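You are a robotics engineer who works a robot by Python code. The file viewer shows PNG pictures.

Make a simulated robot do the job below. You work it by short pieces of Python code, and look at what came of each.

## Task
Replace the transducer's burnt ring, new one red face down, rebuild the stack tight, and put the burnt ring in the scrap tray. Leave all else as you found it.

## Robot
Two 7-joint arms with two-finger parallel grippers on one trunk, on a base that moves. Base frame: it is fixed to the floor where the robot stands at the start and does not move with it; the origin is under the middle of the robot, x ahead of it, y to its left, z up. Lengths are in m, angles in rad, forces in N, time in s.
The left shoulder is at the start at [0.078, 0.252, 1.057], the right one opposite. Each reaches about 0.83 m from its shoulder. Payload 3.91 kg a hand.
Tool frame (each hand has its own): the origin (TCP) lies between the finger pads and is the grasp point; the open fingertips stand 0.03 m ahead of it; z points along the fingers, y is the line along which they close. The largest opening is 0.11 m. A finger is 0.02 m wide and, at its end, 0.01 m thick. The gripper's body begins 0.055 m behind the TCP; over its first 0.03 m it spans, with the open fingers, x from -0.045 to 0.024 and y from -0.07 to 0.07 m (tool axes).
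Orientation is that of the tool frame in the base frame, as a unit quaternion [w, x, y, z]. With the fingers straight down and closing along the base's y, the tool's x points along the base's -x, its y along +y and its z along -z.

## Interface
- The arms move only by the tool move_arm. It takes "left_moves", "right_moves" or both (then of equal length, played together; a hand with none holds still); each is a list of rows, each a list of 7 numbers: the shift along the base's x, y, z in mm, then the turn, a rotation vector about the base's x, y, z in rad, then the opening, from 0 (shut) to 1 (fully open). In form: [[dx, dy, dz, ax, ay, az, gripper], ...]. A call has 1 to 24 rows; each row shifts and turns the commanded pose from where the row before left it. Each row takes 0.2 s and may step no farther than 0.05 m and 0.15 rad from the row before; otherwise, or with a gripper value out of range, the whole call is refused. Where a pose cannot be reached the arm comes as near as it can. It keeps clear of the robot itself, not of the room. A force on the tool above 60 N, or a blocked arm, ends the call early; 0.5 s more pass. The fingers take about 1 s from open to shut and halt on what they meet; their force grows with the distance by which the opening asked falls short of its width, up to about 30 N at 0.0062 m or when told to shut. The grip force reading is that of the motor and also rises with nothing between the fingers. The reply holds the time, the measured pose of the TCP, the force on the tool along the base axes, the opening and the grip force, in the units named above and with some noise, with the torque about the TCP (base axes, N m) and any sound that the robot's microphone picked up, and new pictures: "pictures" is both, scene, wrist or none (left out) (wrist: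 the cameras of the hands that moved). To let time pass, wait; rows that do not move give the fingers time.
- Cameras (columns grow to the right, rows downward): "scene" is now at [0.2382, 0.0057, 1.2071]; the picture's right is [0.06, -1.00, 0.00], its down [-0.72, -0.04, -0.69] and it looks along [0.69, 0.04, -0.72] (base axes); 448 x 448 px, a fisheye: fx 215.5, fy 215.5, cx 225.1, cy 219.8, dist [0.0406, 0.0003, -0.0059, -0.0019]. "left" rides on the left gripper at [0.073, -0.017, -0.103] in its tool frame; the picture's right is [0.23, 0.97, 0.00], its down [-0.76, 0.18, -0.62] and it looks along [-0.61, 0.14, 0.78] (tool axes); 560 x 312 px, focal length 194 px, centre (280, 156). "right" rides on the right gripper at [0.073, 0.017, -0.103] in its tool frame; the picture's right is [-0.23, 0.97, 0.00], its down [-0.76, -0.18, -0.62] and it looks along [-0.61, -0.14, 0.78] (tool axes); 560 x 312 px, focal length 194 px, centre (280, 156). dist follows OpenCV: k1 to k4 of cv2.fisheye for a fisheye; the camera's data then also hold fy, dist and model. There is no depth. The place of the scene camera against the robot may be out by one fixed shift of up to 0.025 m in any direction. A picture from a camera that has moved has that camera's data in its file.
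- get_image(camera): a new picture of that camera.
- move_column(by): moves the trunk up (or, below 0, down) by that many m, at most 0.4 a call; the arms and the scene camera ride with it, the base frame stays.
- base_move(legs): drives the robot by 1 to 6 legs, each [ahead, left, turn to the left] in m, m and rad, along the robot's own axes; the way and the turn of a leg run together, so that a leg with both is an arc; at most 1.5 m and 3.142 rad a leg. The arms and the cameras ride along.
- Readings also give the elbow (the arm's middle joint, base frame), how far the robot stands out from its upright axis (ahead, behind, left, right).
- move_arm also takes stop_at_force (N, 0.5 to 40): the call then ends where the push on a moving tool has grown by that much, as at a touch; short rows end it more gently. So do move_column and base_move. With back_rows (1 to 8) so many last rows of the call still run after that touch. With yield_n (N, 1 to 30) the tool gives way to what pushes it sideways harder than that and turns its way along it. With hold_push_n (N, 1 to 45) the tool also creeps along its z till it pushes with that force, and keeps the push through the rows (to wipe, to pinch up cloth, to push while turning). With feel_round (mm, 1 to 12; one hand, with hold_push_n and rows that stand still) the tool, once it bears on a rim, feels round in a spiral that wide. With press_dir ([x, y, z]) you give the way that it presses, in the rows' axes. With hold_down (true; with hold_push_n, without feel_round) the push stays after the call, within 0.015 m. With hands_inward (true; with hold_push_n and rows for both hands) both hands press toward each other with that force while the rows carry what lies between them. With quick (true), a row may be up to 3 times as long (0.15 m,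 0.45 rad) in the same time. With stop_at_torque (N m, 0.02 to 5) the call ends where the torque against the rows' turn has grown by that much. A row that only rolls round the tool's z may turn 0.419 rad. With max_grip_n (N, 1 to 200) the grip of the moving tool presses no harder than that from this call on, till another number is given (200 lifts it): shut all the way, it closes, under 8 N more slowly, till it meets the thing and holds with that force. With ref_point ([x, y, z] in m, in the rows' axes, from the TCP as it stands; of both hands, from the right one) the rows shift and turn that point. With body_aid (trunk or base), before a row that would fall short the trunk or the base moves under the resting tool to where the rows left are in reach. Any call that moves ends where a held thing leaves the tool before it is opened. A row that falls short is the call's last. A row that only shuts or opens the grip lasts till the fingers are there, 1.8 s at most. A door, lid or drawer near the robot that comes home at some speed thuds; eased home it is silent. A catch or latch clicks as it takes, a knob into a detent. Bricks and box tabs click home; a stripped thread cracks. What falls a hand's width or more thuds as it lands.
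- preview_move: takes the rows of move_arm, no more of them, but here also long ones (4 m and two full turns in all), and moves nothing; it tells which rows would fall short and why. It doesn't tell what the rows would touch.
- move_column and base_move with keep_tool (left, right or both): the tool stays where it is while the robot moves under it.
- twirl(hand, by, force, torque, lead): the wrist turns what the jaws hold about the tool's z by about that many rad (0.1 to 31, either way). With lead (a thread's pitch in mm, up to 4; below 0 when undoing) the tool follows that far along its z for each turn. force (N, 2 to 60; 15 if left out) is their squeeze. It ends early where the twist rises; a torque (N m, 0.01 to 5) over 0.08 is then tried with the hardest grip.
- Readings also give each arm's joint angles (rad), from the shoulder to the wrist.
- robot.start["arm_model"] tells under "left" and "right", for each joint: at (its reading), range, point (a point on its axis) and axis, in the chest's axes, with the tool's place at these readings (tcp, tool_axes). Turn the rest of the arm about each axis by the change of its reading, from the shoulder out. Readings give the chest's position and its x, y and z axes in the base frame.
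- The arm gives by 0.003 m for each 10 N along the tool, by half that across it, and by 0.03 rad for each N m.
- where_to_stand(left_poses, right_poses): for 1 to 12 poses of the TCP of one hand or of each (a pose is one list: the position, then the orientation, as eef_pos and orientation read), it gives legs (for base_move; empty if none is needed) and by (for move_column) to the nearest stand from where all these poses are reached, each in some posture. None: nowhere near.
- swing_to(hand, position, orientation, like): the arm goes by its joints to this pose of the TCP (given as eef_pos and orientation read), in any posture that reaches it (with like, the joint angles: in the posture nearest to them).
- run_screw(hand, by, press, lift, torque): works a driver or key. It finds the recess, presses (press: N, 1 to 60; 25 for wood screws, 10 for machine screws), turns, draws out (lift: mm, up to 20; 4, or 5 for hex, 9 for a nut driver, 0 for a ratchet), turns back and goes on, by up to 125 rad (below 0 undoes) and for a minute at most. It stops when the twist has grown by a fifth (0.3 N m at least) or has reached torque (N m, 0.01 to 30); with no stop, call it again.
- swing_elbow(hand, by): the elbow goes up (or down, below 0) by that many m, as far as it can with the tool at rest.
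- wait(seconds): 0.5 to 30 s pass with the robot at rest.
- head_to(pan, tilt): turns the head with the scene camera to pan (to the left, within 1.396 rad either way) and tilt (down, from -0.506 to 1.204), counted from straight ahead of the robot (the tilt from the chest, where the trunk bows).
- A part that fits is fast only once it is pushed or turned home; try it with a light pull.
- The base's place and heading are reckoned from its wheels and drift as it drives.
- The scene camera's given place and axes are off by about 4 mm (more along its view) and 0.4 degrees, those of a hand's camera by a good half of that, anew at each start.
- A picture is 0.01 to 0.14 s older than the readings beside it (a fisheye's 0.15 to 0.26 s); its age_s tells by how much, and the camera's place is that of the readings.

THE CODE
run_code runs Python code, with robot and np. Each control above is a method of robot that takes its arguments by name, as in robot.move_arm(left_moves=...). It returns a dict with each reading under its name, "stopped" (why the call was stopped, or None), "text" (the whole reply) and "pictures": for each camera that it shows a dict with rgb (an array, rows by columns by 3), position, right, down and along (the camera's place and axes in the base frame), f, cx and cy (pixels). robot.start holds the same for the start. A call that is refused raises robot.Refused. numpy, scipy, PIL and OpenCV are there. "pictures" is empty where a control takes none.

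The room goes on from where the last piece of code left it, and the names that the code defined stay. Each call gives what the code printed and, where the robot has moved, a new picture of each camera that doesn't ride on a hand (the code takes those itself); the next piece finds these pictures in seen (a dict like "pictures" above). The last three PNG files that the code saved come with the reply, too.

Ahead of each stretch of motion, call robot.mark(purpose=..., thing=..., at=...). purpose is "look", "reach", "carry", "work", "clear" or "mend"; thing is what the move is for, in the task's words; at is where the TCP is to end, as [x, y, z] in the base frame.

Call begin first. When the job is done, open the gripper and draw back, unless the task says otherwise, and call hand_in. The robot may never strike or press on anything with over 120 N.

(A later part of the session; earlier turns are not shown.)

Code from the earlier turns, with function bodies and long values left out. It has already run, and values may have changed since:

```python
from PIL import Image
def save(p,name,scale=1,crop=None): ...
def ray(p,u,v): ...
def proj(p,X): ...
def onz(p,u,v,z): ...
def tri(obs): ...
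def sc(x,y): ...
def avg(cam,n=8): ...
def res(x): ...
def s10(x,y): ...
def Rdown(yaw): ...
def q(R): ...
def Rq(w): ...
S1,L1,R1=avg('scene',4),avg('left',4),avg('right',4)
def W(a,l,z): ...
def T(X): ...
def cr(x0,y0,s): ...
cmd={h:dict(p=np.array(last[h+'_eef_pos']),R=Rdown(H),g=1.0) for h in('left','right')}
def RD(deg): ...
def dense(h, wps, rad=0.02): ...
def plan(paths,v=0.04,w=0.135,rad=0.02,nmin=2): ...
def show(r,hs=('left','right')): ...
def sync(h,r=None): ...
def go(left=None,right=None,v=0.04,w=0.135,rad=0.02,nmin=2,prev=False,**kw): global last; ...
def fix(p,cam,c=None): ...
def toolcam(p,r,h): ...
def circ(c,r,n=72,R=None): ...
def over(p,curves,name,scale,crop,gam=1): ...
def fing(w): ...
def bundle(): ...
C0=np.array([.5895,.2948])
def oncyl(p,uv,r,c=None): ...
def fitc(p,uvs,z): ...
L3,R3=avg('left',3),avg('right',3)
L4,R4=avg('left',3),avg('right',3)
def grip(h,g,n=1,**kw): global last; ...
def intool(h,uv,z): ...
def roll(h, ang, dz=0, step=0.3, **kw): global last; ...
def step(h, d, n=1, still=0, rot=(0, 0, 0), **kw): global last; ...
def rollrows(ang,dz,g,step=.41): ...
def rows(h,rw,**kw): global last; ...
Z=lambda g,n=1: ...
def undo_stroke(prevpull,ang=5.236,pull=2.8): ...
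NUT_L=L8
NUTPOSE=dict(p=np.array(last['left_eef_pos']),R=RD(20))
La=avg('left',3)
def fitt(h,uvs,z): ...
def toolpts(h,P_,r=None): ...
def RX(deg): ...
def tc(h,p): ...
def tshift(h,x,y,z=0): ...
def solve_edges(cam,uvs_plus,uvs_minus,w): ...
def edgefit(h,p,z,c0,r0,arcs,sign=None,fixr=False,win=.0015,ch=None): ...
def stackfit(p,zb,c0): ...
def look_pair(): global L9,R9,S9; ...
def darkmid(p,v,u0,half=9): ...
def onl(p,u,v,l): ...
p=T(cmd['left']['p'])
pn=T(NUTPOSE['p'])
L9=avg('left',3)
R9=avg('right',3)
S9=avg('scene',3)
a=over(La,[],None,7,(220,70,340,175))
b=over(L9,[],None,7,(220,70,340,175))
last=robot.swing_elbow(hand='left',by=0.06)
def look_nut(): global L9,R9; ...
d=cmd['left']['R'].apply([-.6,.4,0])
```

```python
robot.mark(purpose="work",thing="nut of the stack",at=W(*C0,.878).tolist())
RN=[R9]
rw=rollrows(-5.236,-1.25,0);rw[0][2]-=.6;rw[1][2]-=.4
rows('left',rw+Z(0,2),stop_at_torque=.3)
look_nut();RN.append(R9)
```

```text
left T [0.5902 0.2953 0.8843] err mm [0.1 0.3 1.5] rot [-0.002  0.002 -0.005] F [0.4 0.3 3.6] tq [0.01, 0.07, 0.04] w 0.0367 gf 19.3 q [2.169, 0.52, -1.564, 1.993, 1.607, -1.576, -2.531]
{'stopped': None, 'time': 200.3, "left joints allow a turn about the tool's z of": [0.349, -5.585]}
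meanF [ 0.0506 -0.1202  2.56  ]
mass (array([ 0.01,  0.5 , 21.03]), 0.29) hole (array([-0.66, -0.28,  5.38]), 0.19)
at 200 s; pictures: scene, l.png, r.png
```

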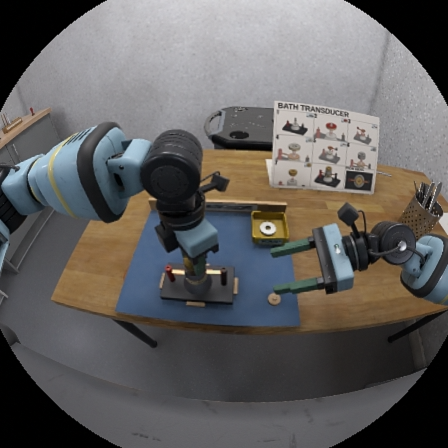

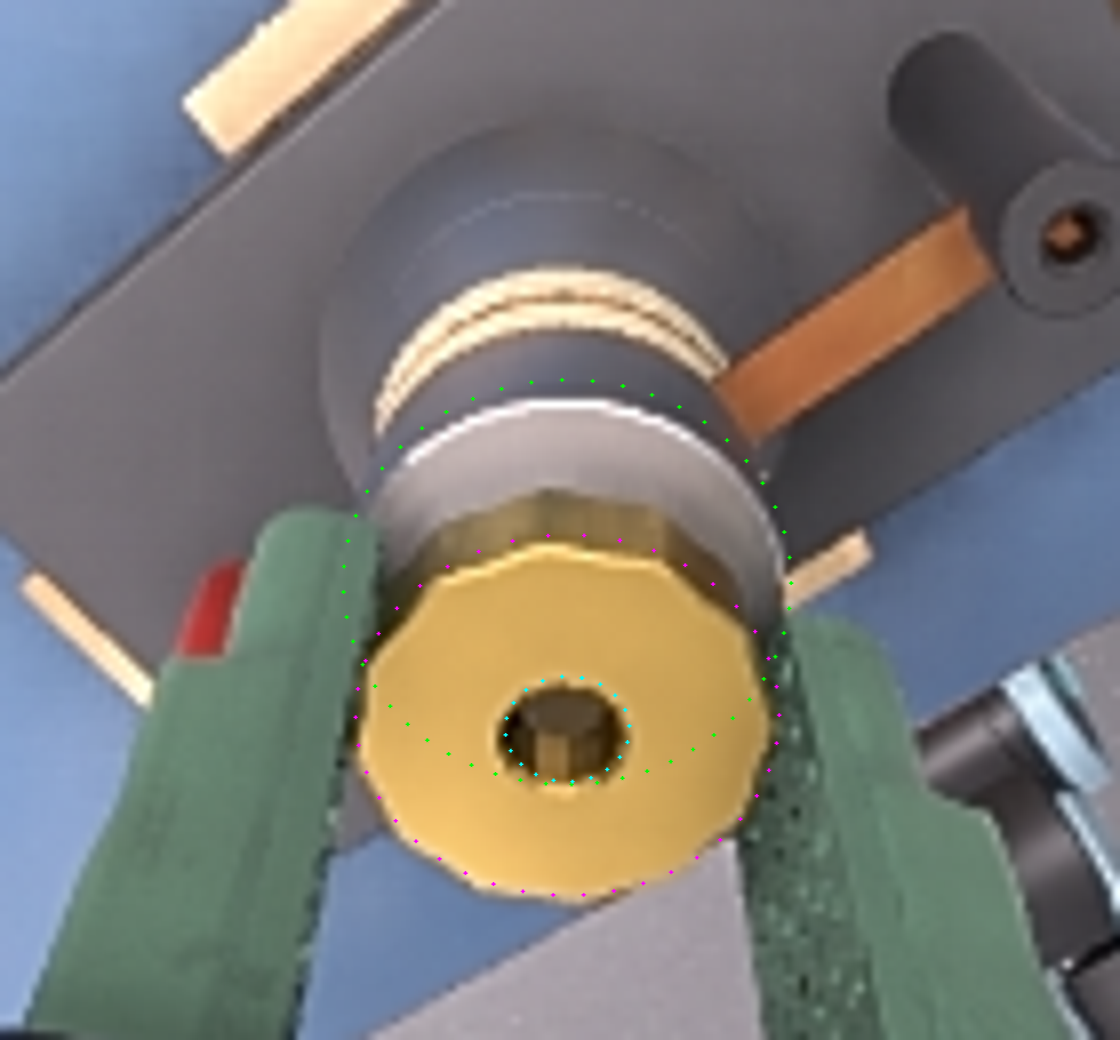

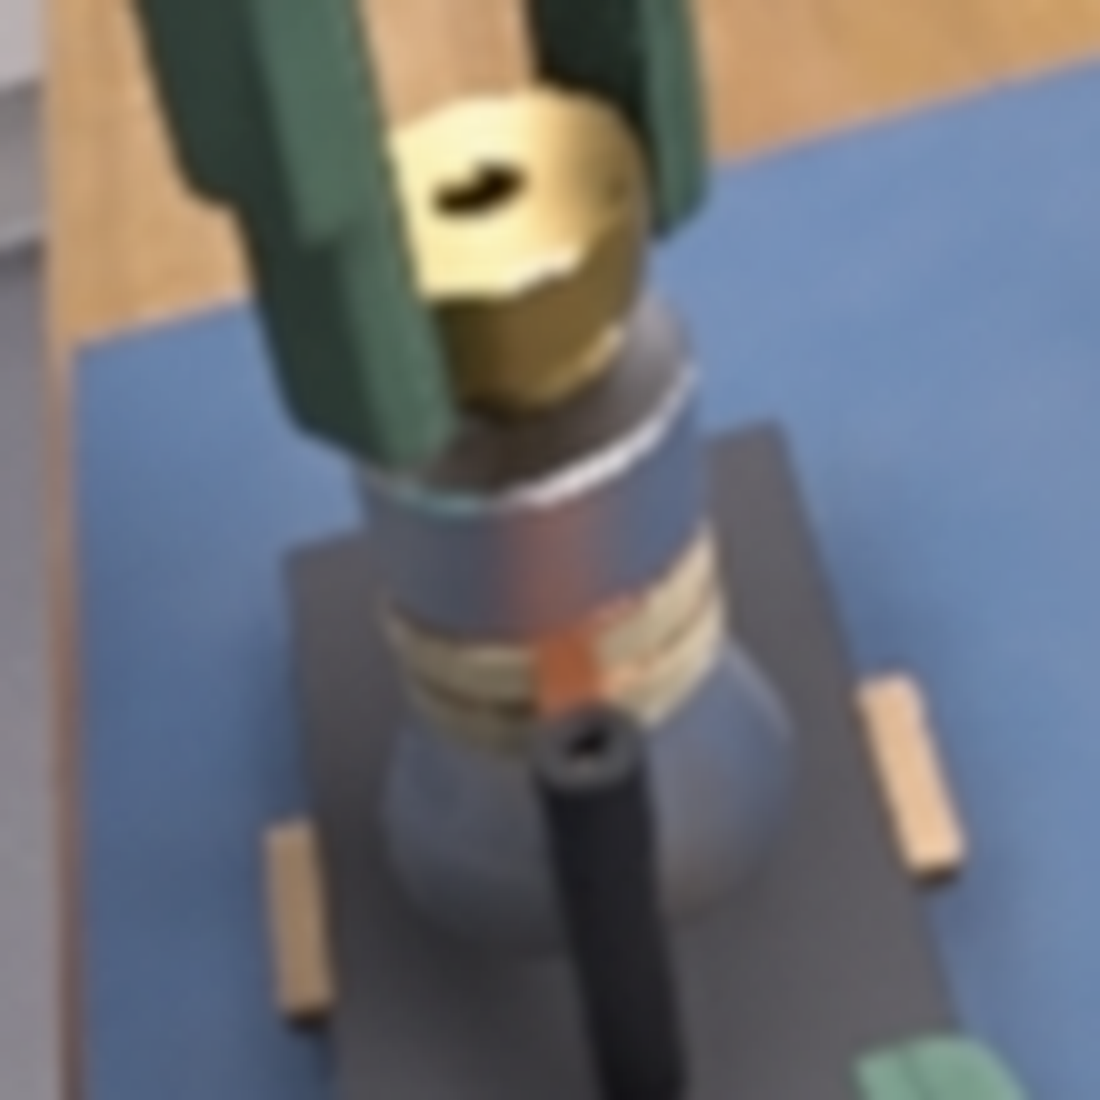

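```python
def do_stroke(up=0,ang=5.236,back=5.236,tq=.3,stp=.41):
    g=.43
    rows('left',Z(g)+rollrows(back,up,g)+Z(0))
    if last['stopped']:return False
    rows('left',rollrows(-ang,-1.5*ang/6.283,0,stp),stop_at_torque=tq)
    RN.append(avg('right',2))
    return not last['stopped']
for i in range(3):
    if not do_stroke(up=1.0 if i==0 else 0):break
    if abs(last['left_wrist_force'][2])>7 or last['left_joint angles'][5]<-1.7:break
look_nut()
```

```text
left T [0.59   0.2956 0.8845] err mm [-0.1  0.6  0.7] rot [0.003 0.006 0.005] F [ 0.6 -0.8  0.1] tq [0.0, 0.01, -0.02] w 0.0367 gf 18.4 q [2.258, 0.517, -1.646, 1.991, 1.662, -1.515, 2.71]
{'stopped': None, 'time': 205.5, "left joints allow a turn about the tool's z of": [5.585, -0.349]}
left T [0.5895 0.2954 0.8825] err mm [-0.6  0.4  0. ] rot [ 0.001  0.003 -0.002] F [-0.5 -0.1  0.5] tq [-0.02, -0.01, 0.03] w 0.0369 gf 17.7 q [2.169, 0.52, -1.55, 1.993, 1.611, -1.592, -2.527]
{'stopped': None, 'time': 208.7, "left joints allow a turn about the tool's z of": [0.349, -5.585]}
left T [0.5892 0.2949 0.8821] err mm [-0.8 -0.1 -0.4] rot [-0.    -0.003  0.   ] F [-0.7  0.6 -0.2] tq [0.02, -0.01, -0.04] w 0.0369 gf 19.6 q [2.234, 0.518, -1.635, 1.995, 1.639, -1.518, 2.71]
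{'stopped': None, 'time': 213.1, "left joints allow a turn about the tool's z of": [5.585, -0.349]}
left T [0.59  0.295 0.881] err mm [-0.1 -0.  -0.2] rot [ 0.001 -0.001 -0.002] F [0.3 0.  0.2] tq [-0.03, -0.03, 0.03] w 0.0363 gf 19.9 q [2.159, 0.518, -1.543, 1.995, 1.599, -1.599, -2.522]
{'stopped': None, 'time': 216.3, "left joints allow a turn about the tool's z of": [0.349, -5.585]}
left T [0.5897 0.2948 0.8813] err mm [-0.3 -0.2  0.1] rot [ 0.003  0.003 -0.   ] F [ 0.2 -1.1 -0.1] tq [0.05, -0.01, 0.01] w 0.0363 gf 20.3 q [2.244, 0.515, -1.637, 1.991, 1.651, -1.522, 2.71]
{'stopped': None, 'time': 220.8, "left joints allow a turn about the tool's z of": [5.585, -0.349]}
left T [0.5896 0.2941 0.88  ] err mm [-0.4 -0.9  0. ] rot [-0.001  0.003  0.003] F [-0.9 -1.4 -0.3] tq [0.0, 0.0, 0.0] w 0.0363 gf 20.4 q [2.166, 0.52, -1.553, 1.993, 1.607, -1.587, -2.524]
{'stopped': None, 'time': 224.0, "left joints allow a turn about the tool's z of": [0.349, -5.585]}
mass (array([ 0.41,  0.54, 20.8 ]), 0.34) hole (array([-0.4 , -0.35,  5.51]), 0.19)
at 224 s; pictures: scene, l.png, r.png
```

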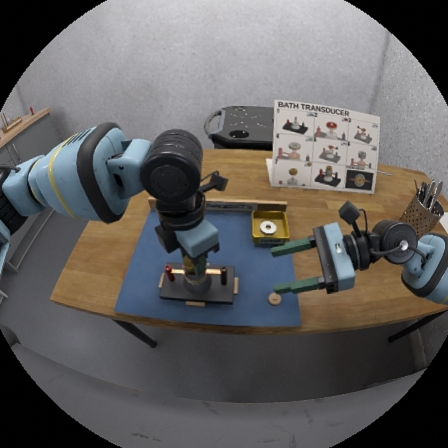

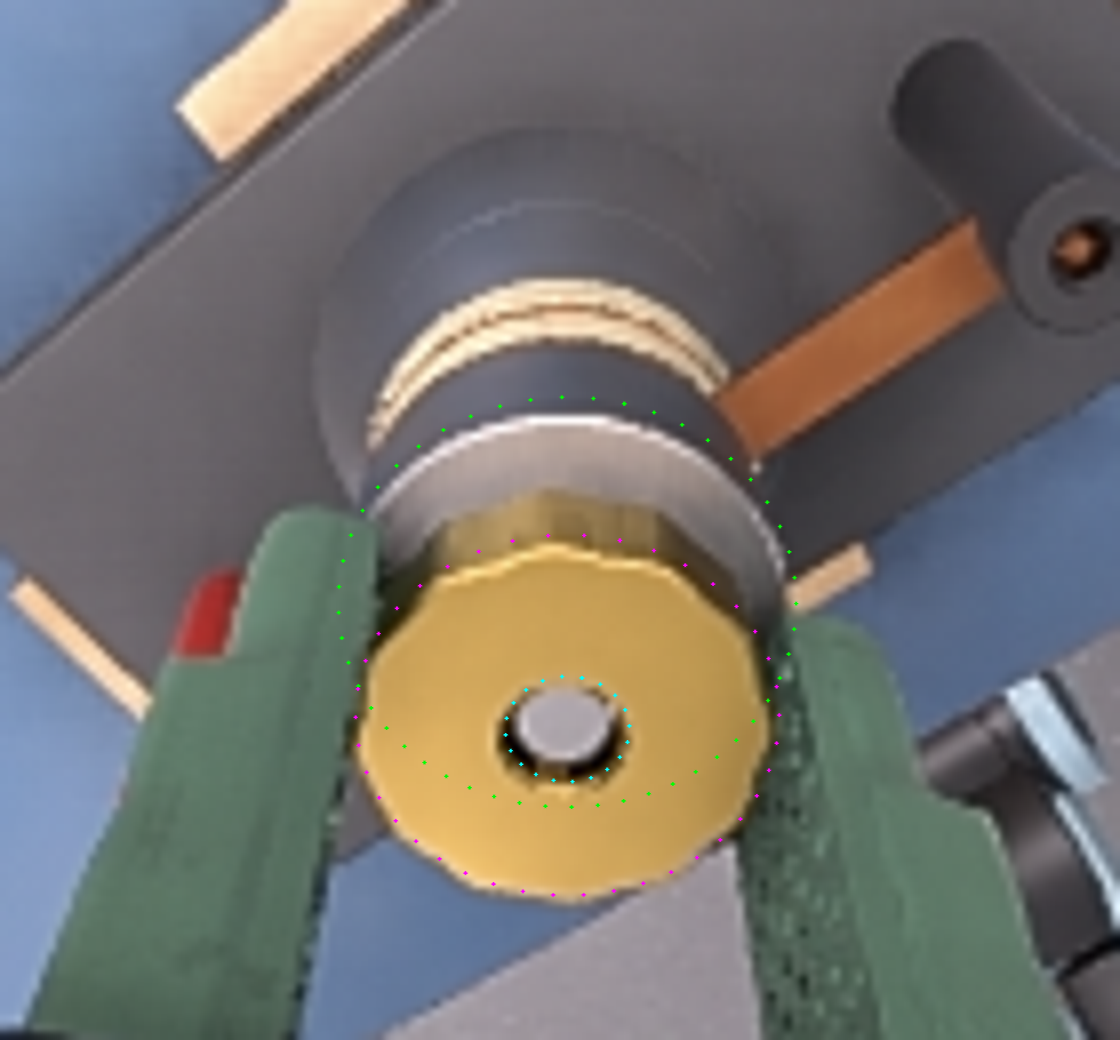

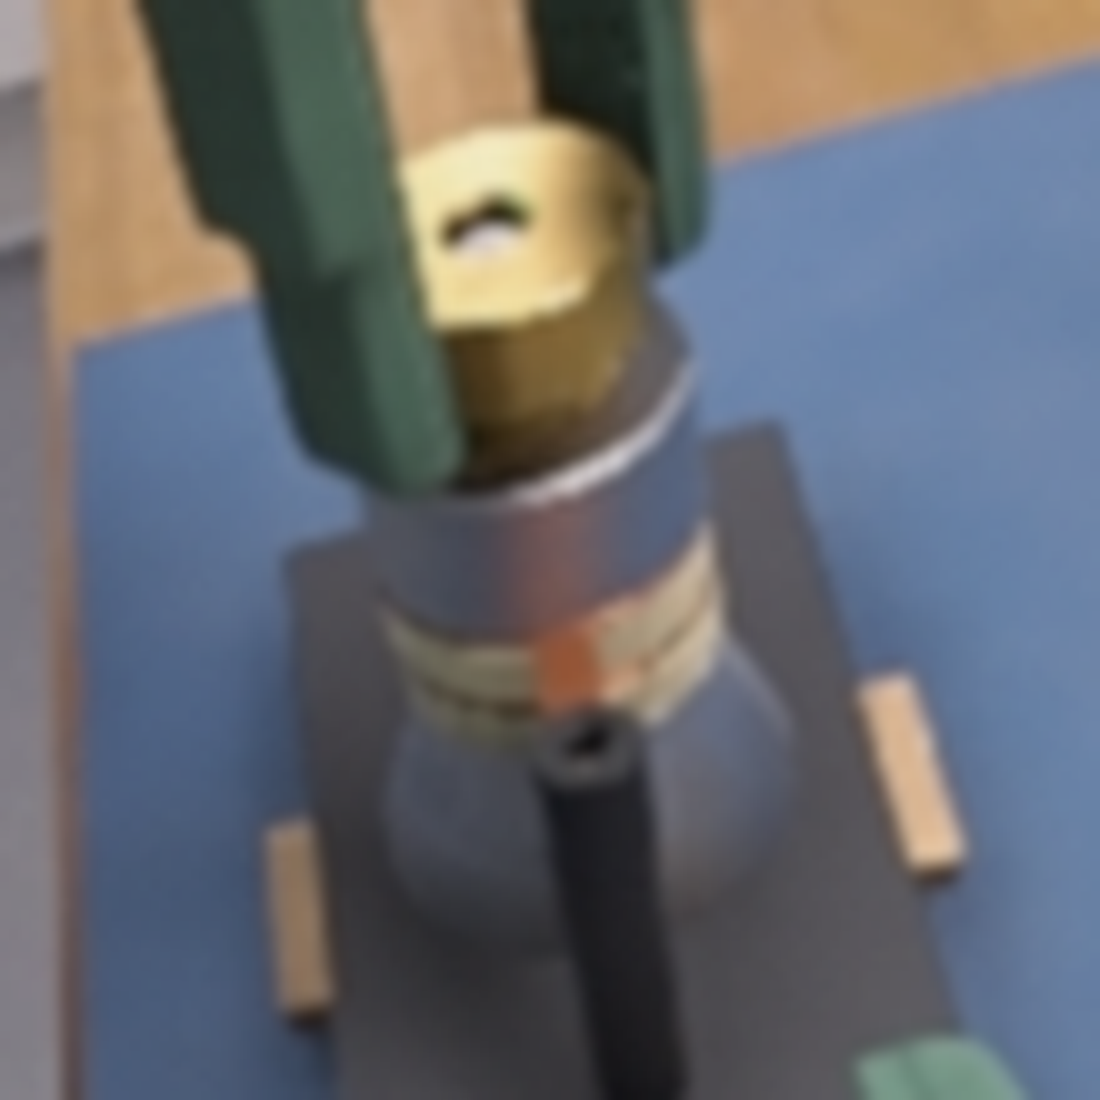

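```python
for i in range(2):
    if not do_stroke(stp=.25):break
    if abs(last['left_wrist_force'][2])>7 or abs(last['left_wrist_torque'][2])>.12:break
look_nut()
```

```text
left T [0.5892 0.2944 0.8799] err mm [-0.9 -0.6 -0.1] rot [ 0.003 -0.     0.003] F [-0.9 -0.3 -0.2] tq [0.01, 0.01, 0.02] w 0.0363 gf 18.0 q [2.234, 0.518, -1.632, 1.995, 1.641, -1.524, 2.714]
{'stopped': None, 'time': 228.8, "left joints allow a turn about the tool's z of": [5.585, -0.349]}
left T [0.589  0.2954 0.8787] err mm [-1.1  0.4 -0. ] rot [ 0.001 -0.001  0.678] F [0.3 0.7 1.4] tq [-0.03, -0.01, -0.16] w 0.0363 gf 15.7 q [2.159, 0.52, -1.55, 1.995, 1.599, -1.592, -1.841]
{'stopped': 'stopped in row 21 (left hand): the torque grew by the amount asked; the commanded pose is now the measured one', 'time': 233.3, "left joints allow a turn about the tool's z of": [1.047, -4.887], 'stopped in row 21 (left hand)': 'the torque grew by the amount asked; the commanded pose is now the measured one'}
mass (array([-0.07,  0.2 , 21.53]), 0.26) hole (array([-0.25, -0.23,  5.3 ]), 0.12)
at 233 s; pictures: scene, l.png, r.png
```

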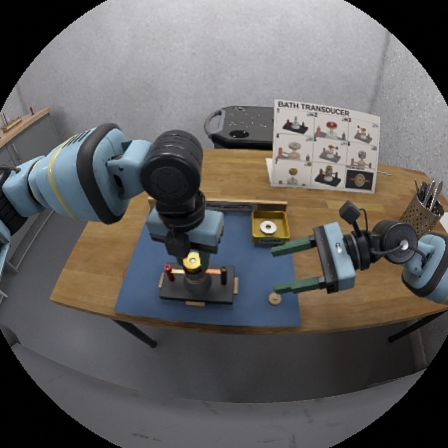

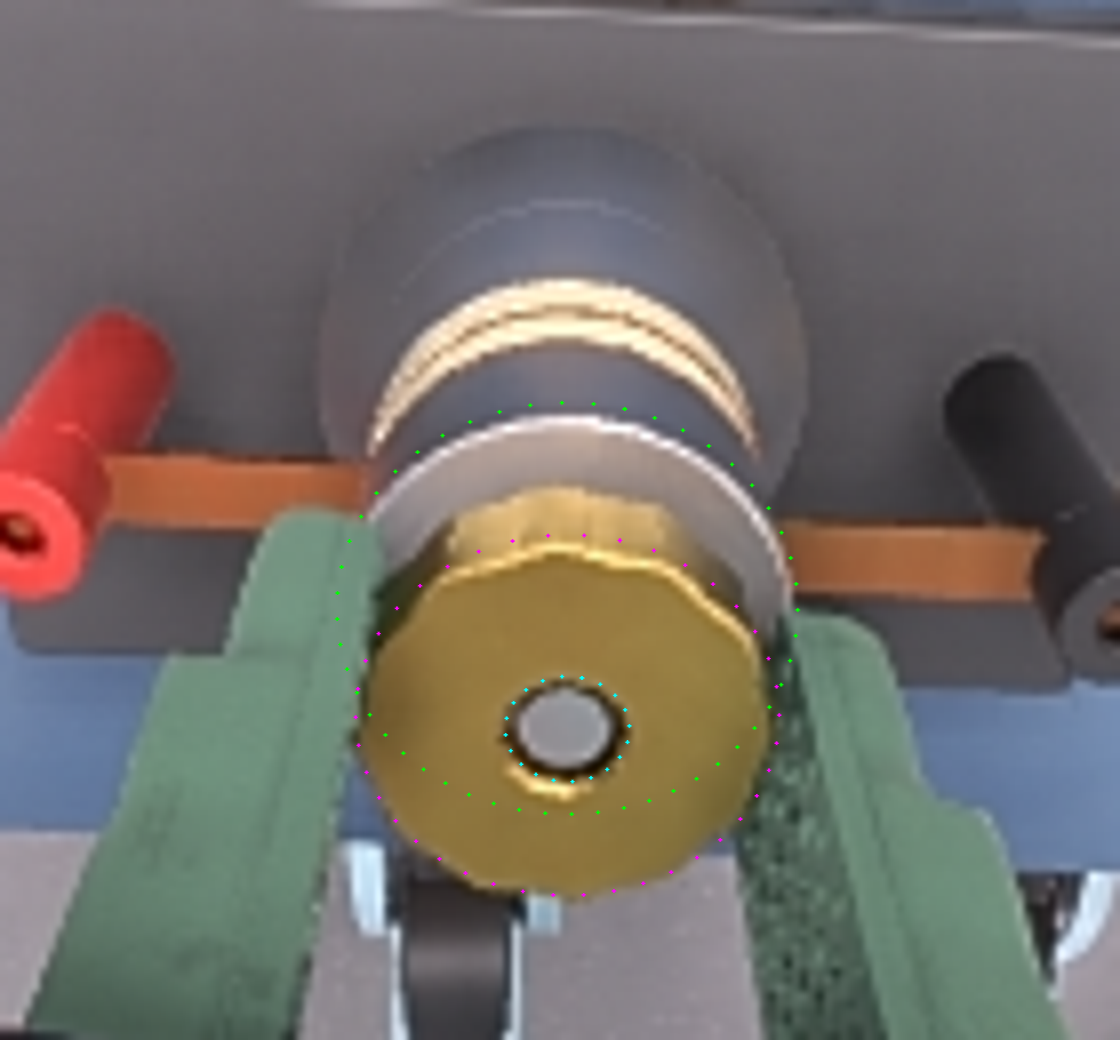

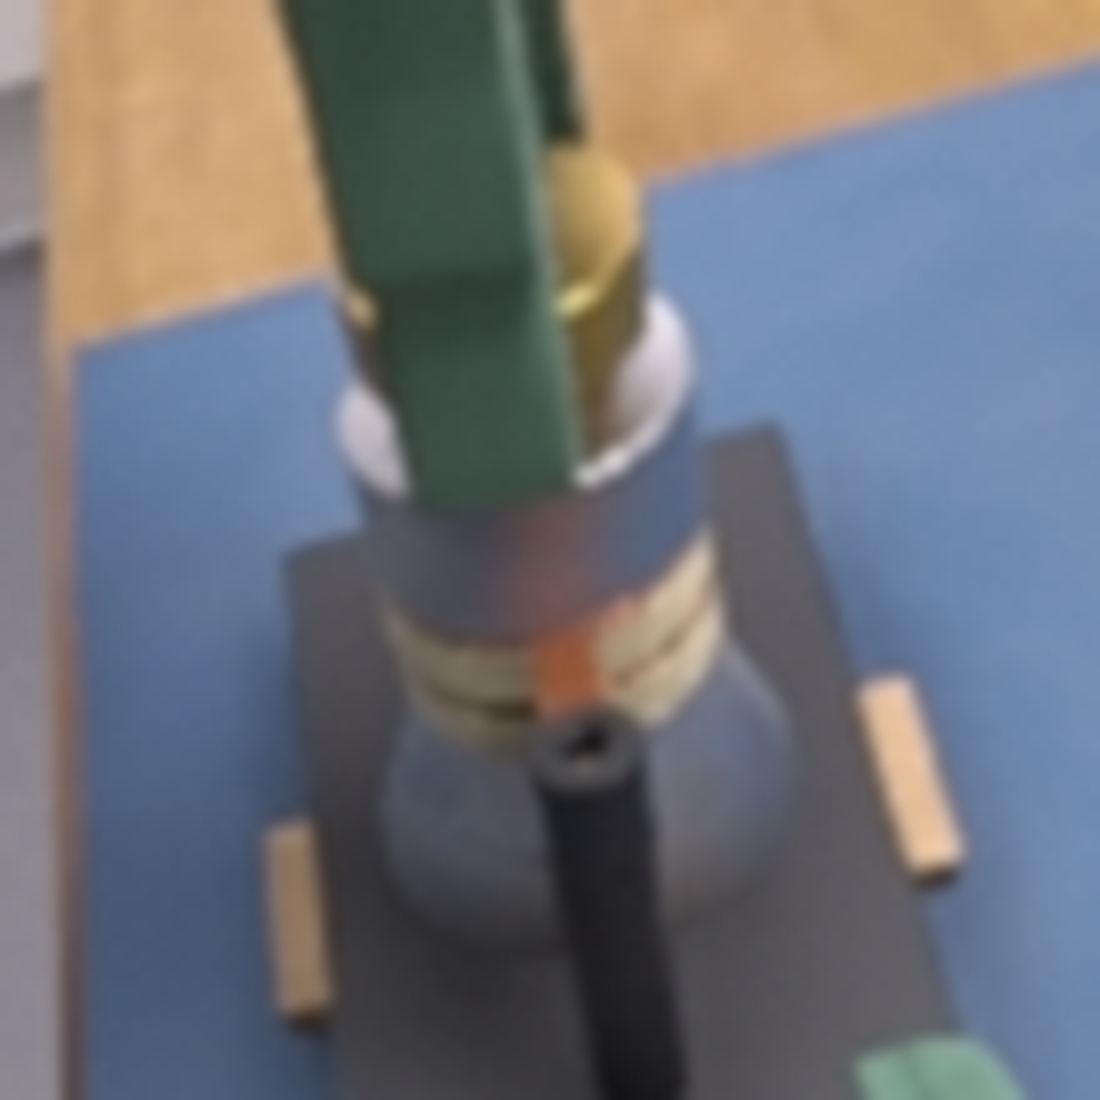

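```python
LA=L9
rows('left',Z(0,2)+[[0,0,0,0,0,-.025,0]]*14,stop_at_torque=.75,max_grip_n=200)
LB=avg('left',3)
a=over(LA,[],None,9,(240,85,320,165));b=over(LB,[],None,9,(240,85,320,165));Image.fromarray(np.hstack([a,b])).save('l.png')
```

```text
left T [0.5892 0.2953 0.8786] err mm [ 0.3 -0.1 -0.1] rot [-0.001  0.002  0.022] F [-0.2  0.2 -0.5] tq [0.03, 0.01, 0.36] w 0.0378 gf 29.9 q [2.164, 0.52, -1.557, 1.995, 1.6, -1.585, -2.173]
{'stopped': None, 'time': 239.1, "left joints allow a turn about the tool's z of": [0.698, -5.236]}
at 239 s; pictures: scene, l.png
```

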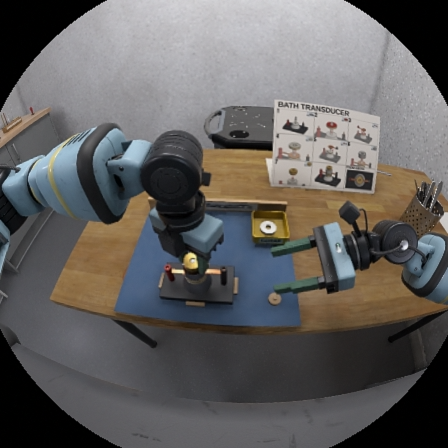

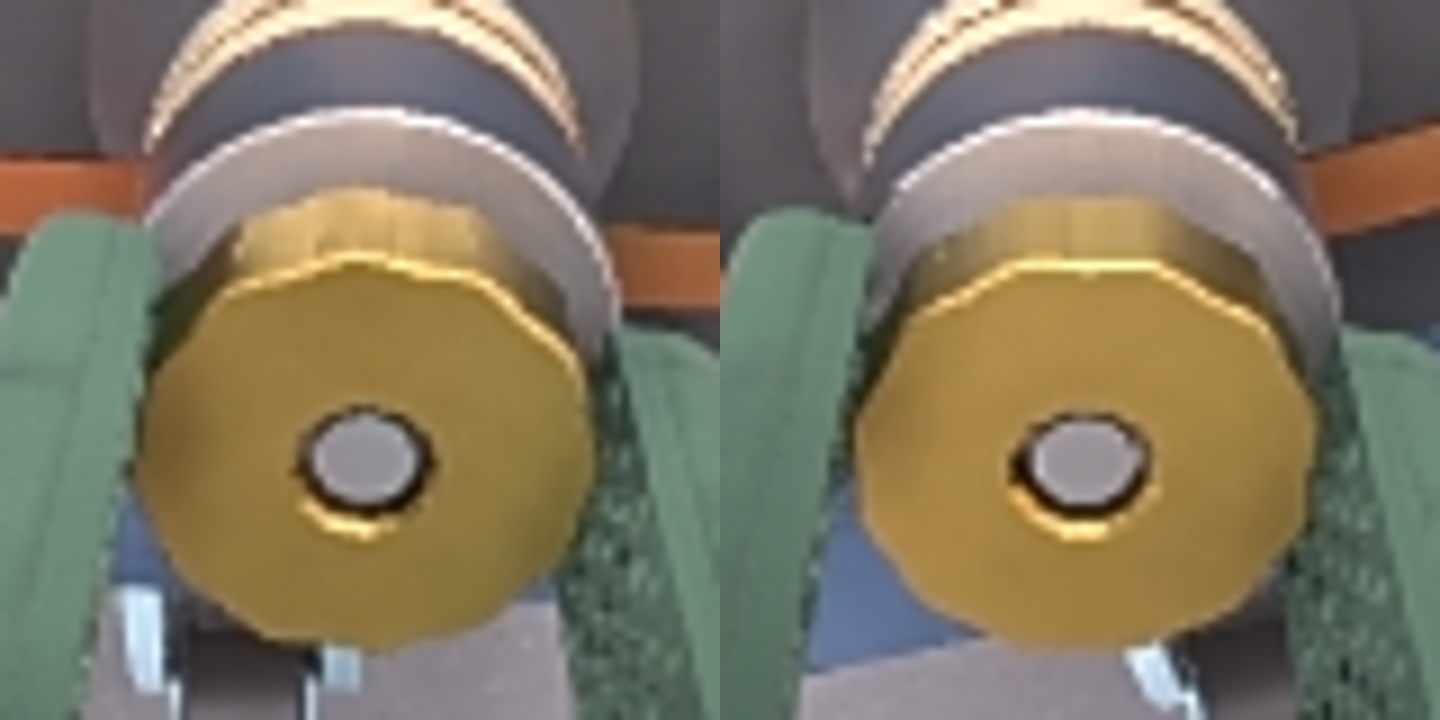

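```python
robot.mark(purpose="clear",thing="nut of the stack",at=W(.55,.42,.97).tolist())
grip('left',.55)
sync('left');p=T(cmd['left']['p'])
go([(W(p[0],p[1],.94),None,.7),(W(.55,.42,.97),None,.9)],rad=.03)
LF,RF,SF=avg('left',4),avg('right',4),avg('scene',4)
a=over(S1,[],None,7,(150,200,300,320),.9);b=over(SF,[],None,7,(150,200,300,320),.9);Image.fromarray(np.hstack([a,b])).resize((1600,640)).save('s.png')
save(RF,'r.png',10,(235,0,345,120));save(LF,'l.png',2.4)
```

```text
left T [0.5892 0.2952 0.8786] err mm [ 0.2 -0.2 -0.1] rot [-0.001  0.004  0.013] F [-0.7 -0.4 -1.1] tq [-0.02, 0.0, 0.03] w 0.0606 gf 0.1 q [2.164, 0.52, -1.557, 1.995, 1.6, -1.585, -2.182]
{'stopped': None, 'time': 239.7, "left joints allow a turn about the tool's z of": [0.698, -5.236]}
meanF [-0.1202 -0.019   0.28  ]
left T [0.5514 0.4199 0.9715] err mm [ 1.4 -0.1  1.5] rot [-0.004 -0.004  0.   ] F [-0.9  0.  -0.1] tq [-0.01, -0.01, 0.0] w 0.0977 gf 0.0 q [2.293, 0.918, -1.382, 2.208, 1.834, -1.756, -2.334]
{'stopped': None, 'time': 241.5, "left joints allow a turn about the tool's z of": [0.698, -5.411]}
at 242 s; pictures: scene, s.png, r.png, l.png
```

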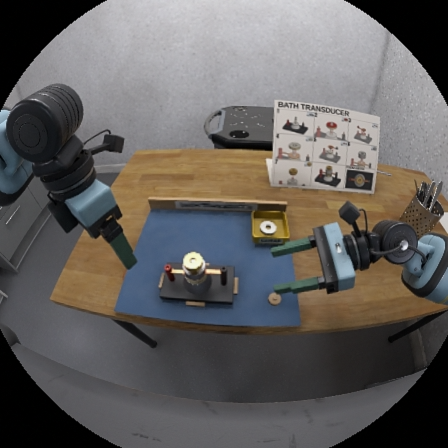

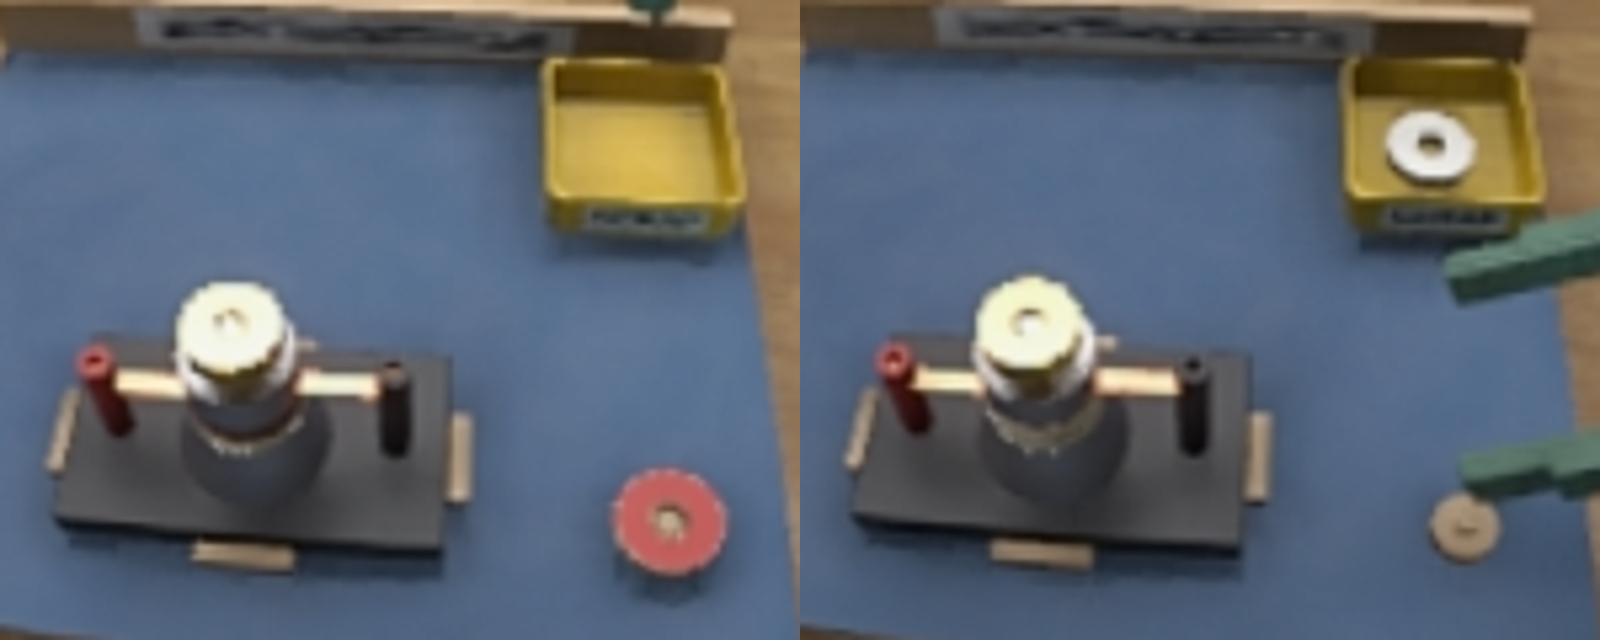

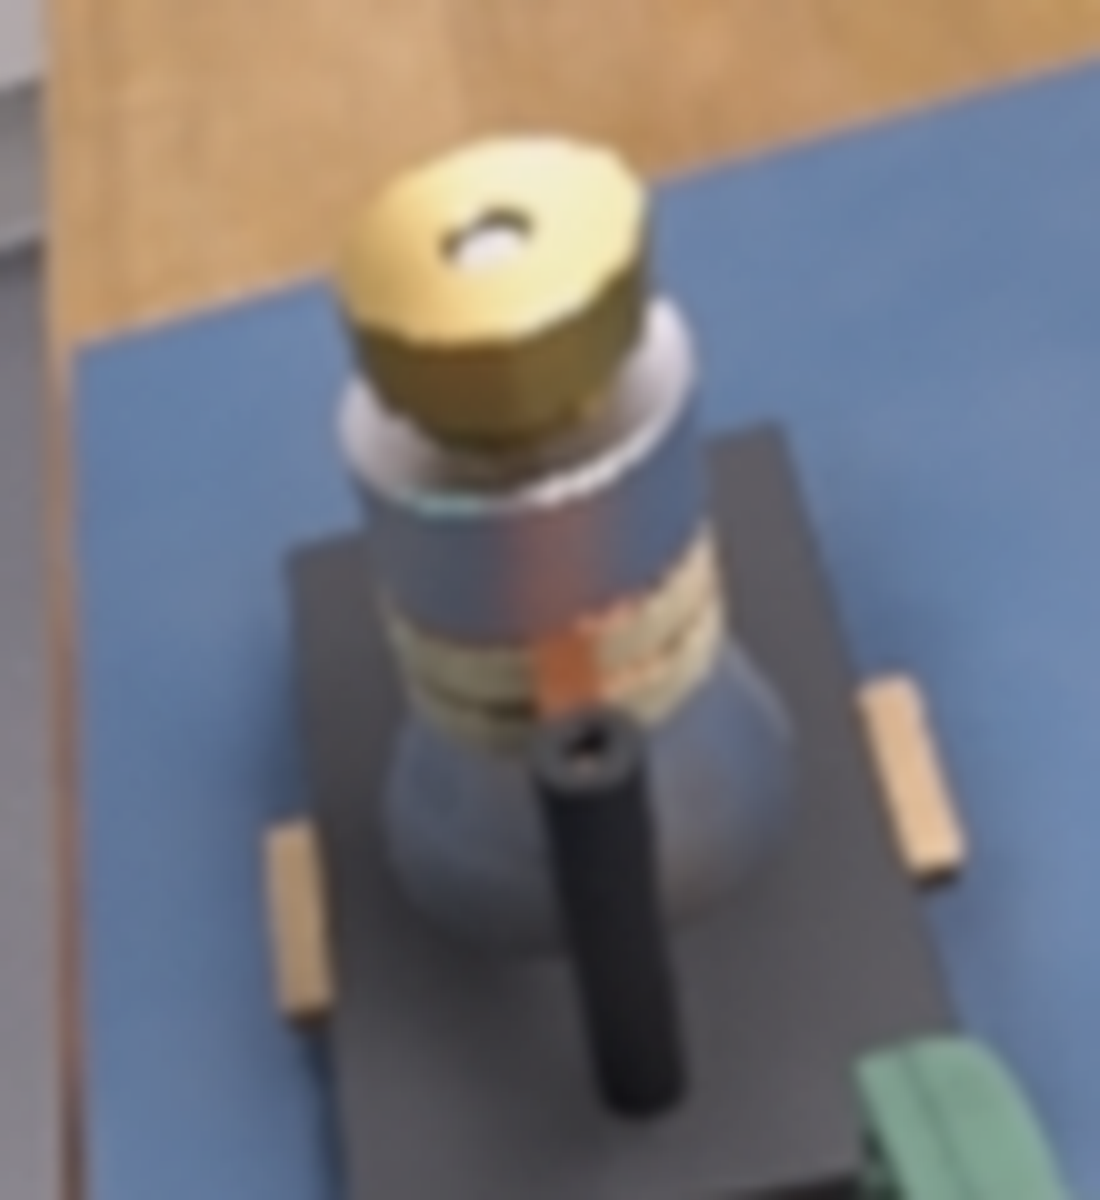

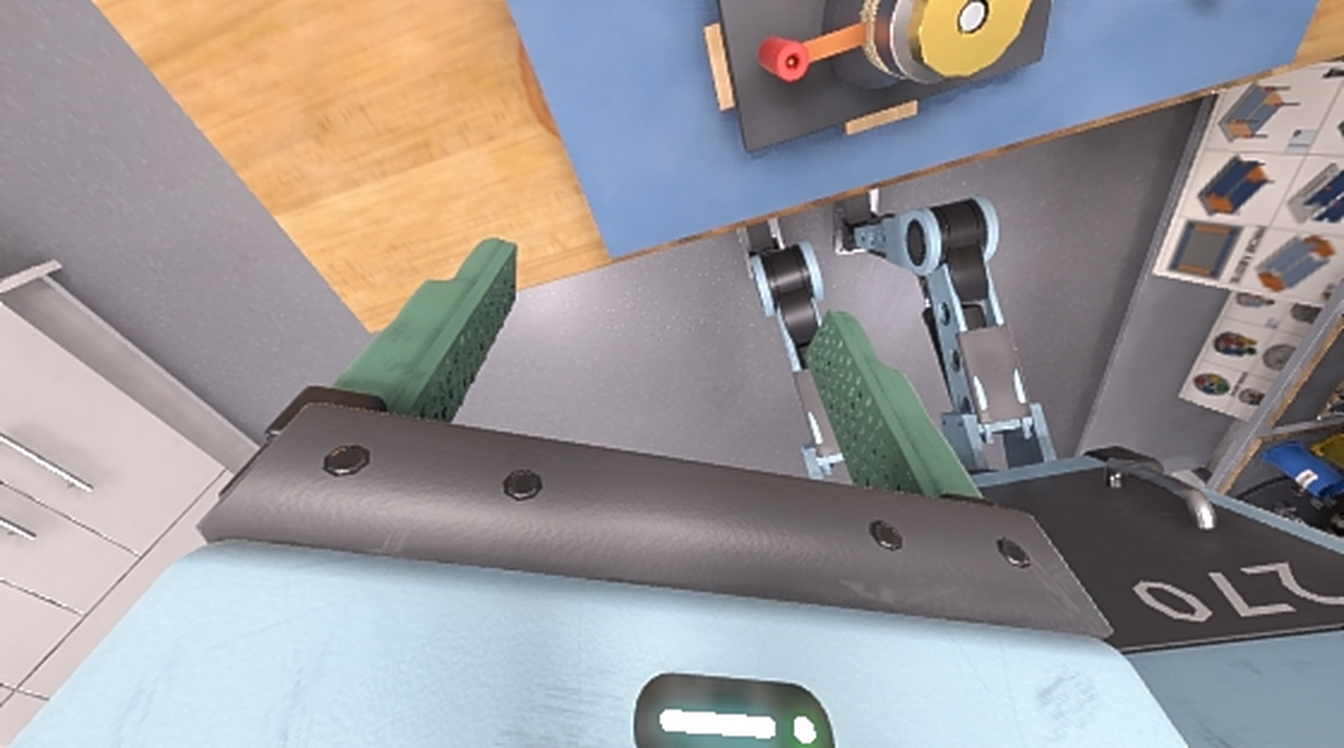

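```python
ims=[over(p,[],None,12,(262,92,299,150),1.5) for p in(L3,L4,LA)]
Image.fromarray(np.hstack(ims)).save('l.png')
for n,p,z in(('start',L3,.0153),('one turn up',L4,.0176),('end',LA,.0165),('end2',LB,.0165)):
    x,e=edgefit('left',p,z,(0,0),.0055,[(70,270)],1,win=.0012,fixr=True)
    b,e2=edgefit('left',p,z,x[:2]/1e3+[.001,0],.0042,[(90,250)],-1,win=.0012,fixr=True)
    print(n,x,b,'bolt tip below nut top, mm',(b[0]-x[0])/.62)
```

```text
start [-0.19 -0.02  5.5 ] [ 0.85 -0.17  4.2 ] bolt tip below nut top, mm 1.6774193548387097
one turn up [-0.13 -0.26  5.5 ] [ 1.37 -0.63  4.2 ] bolt tip below nut top, mm 2.4193548387096775
end [ 0.   -0.27  5.5 ] [ 0.27 -0.32  4.2 ] bolt tip below nut top, mm 0.435483870967742
end2 [-0.22 -0.45  5.5 ] [ 0.07 -0.36  4.2 ] bolt tip below nut top, mm 0.46774193548387105
at 242 s; pictures: l.png
```

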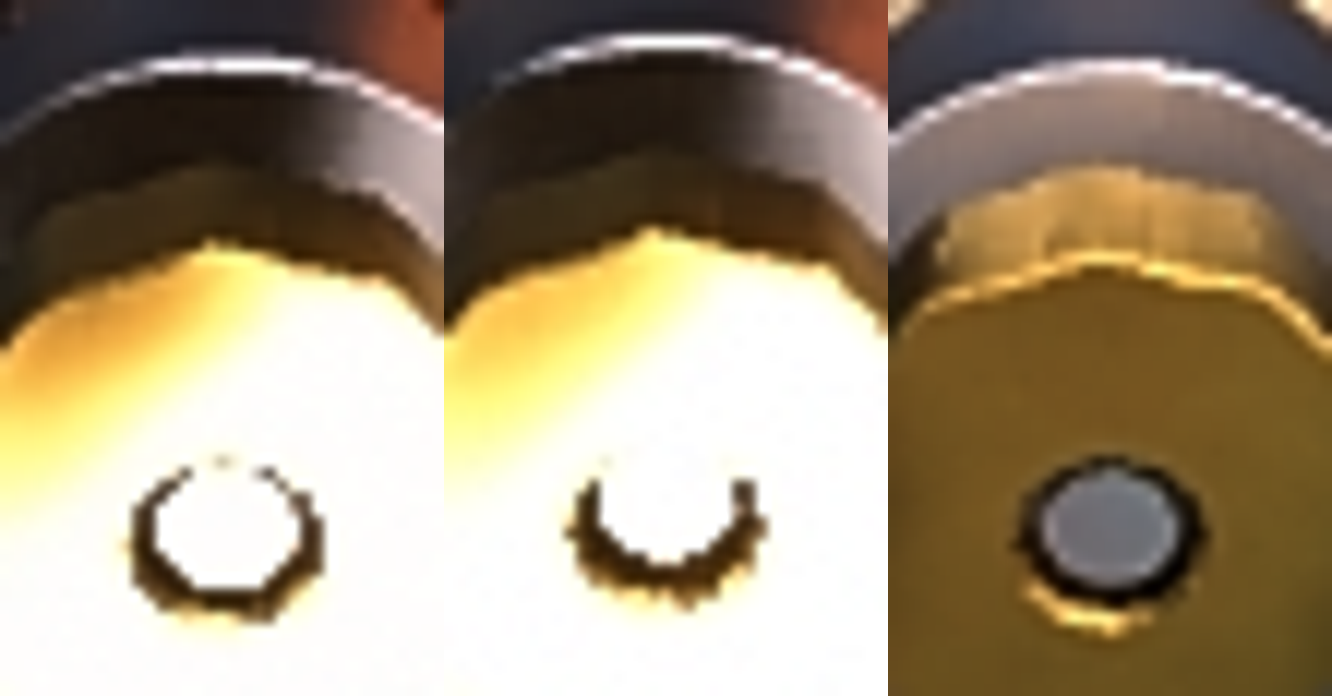

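Request:
hand_in()

```text
Handed in.
```

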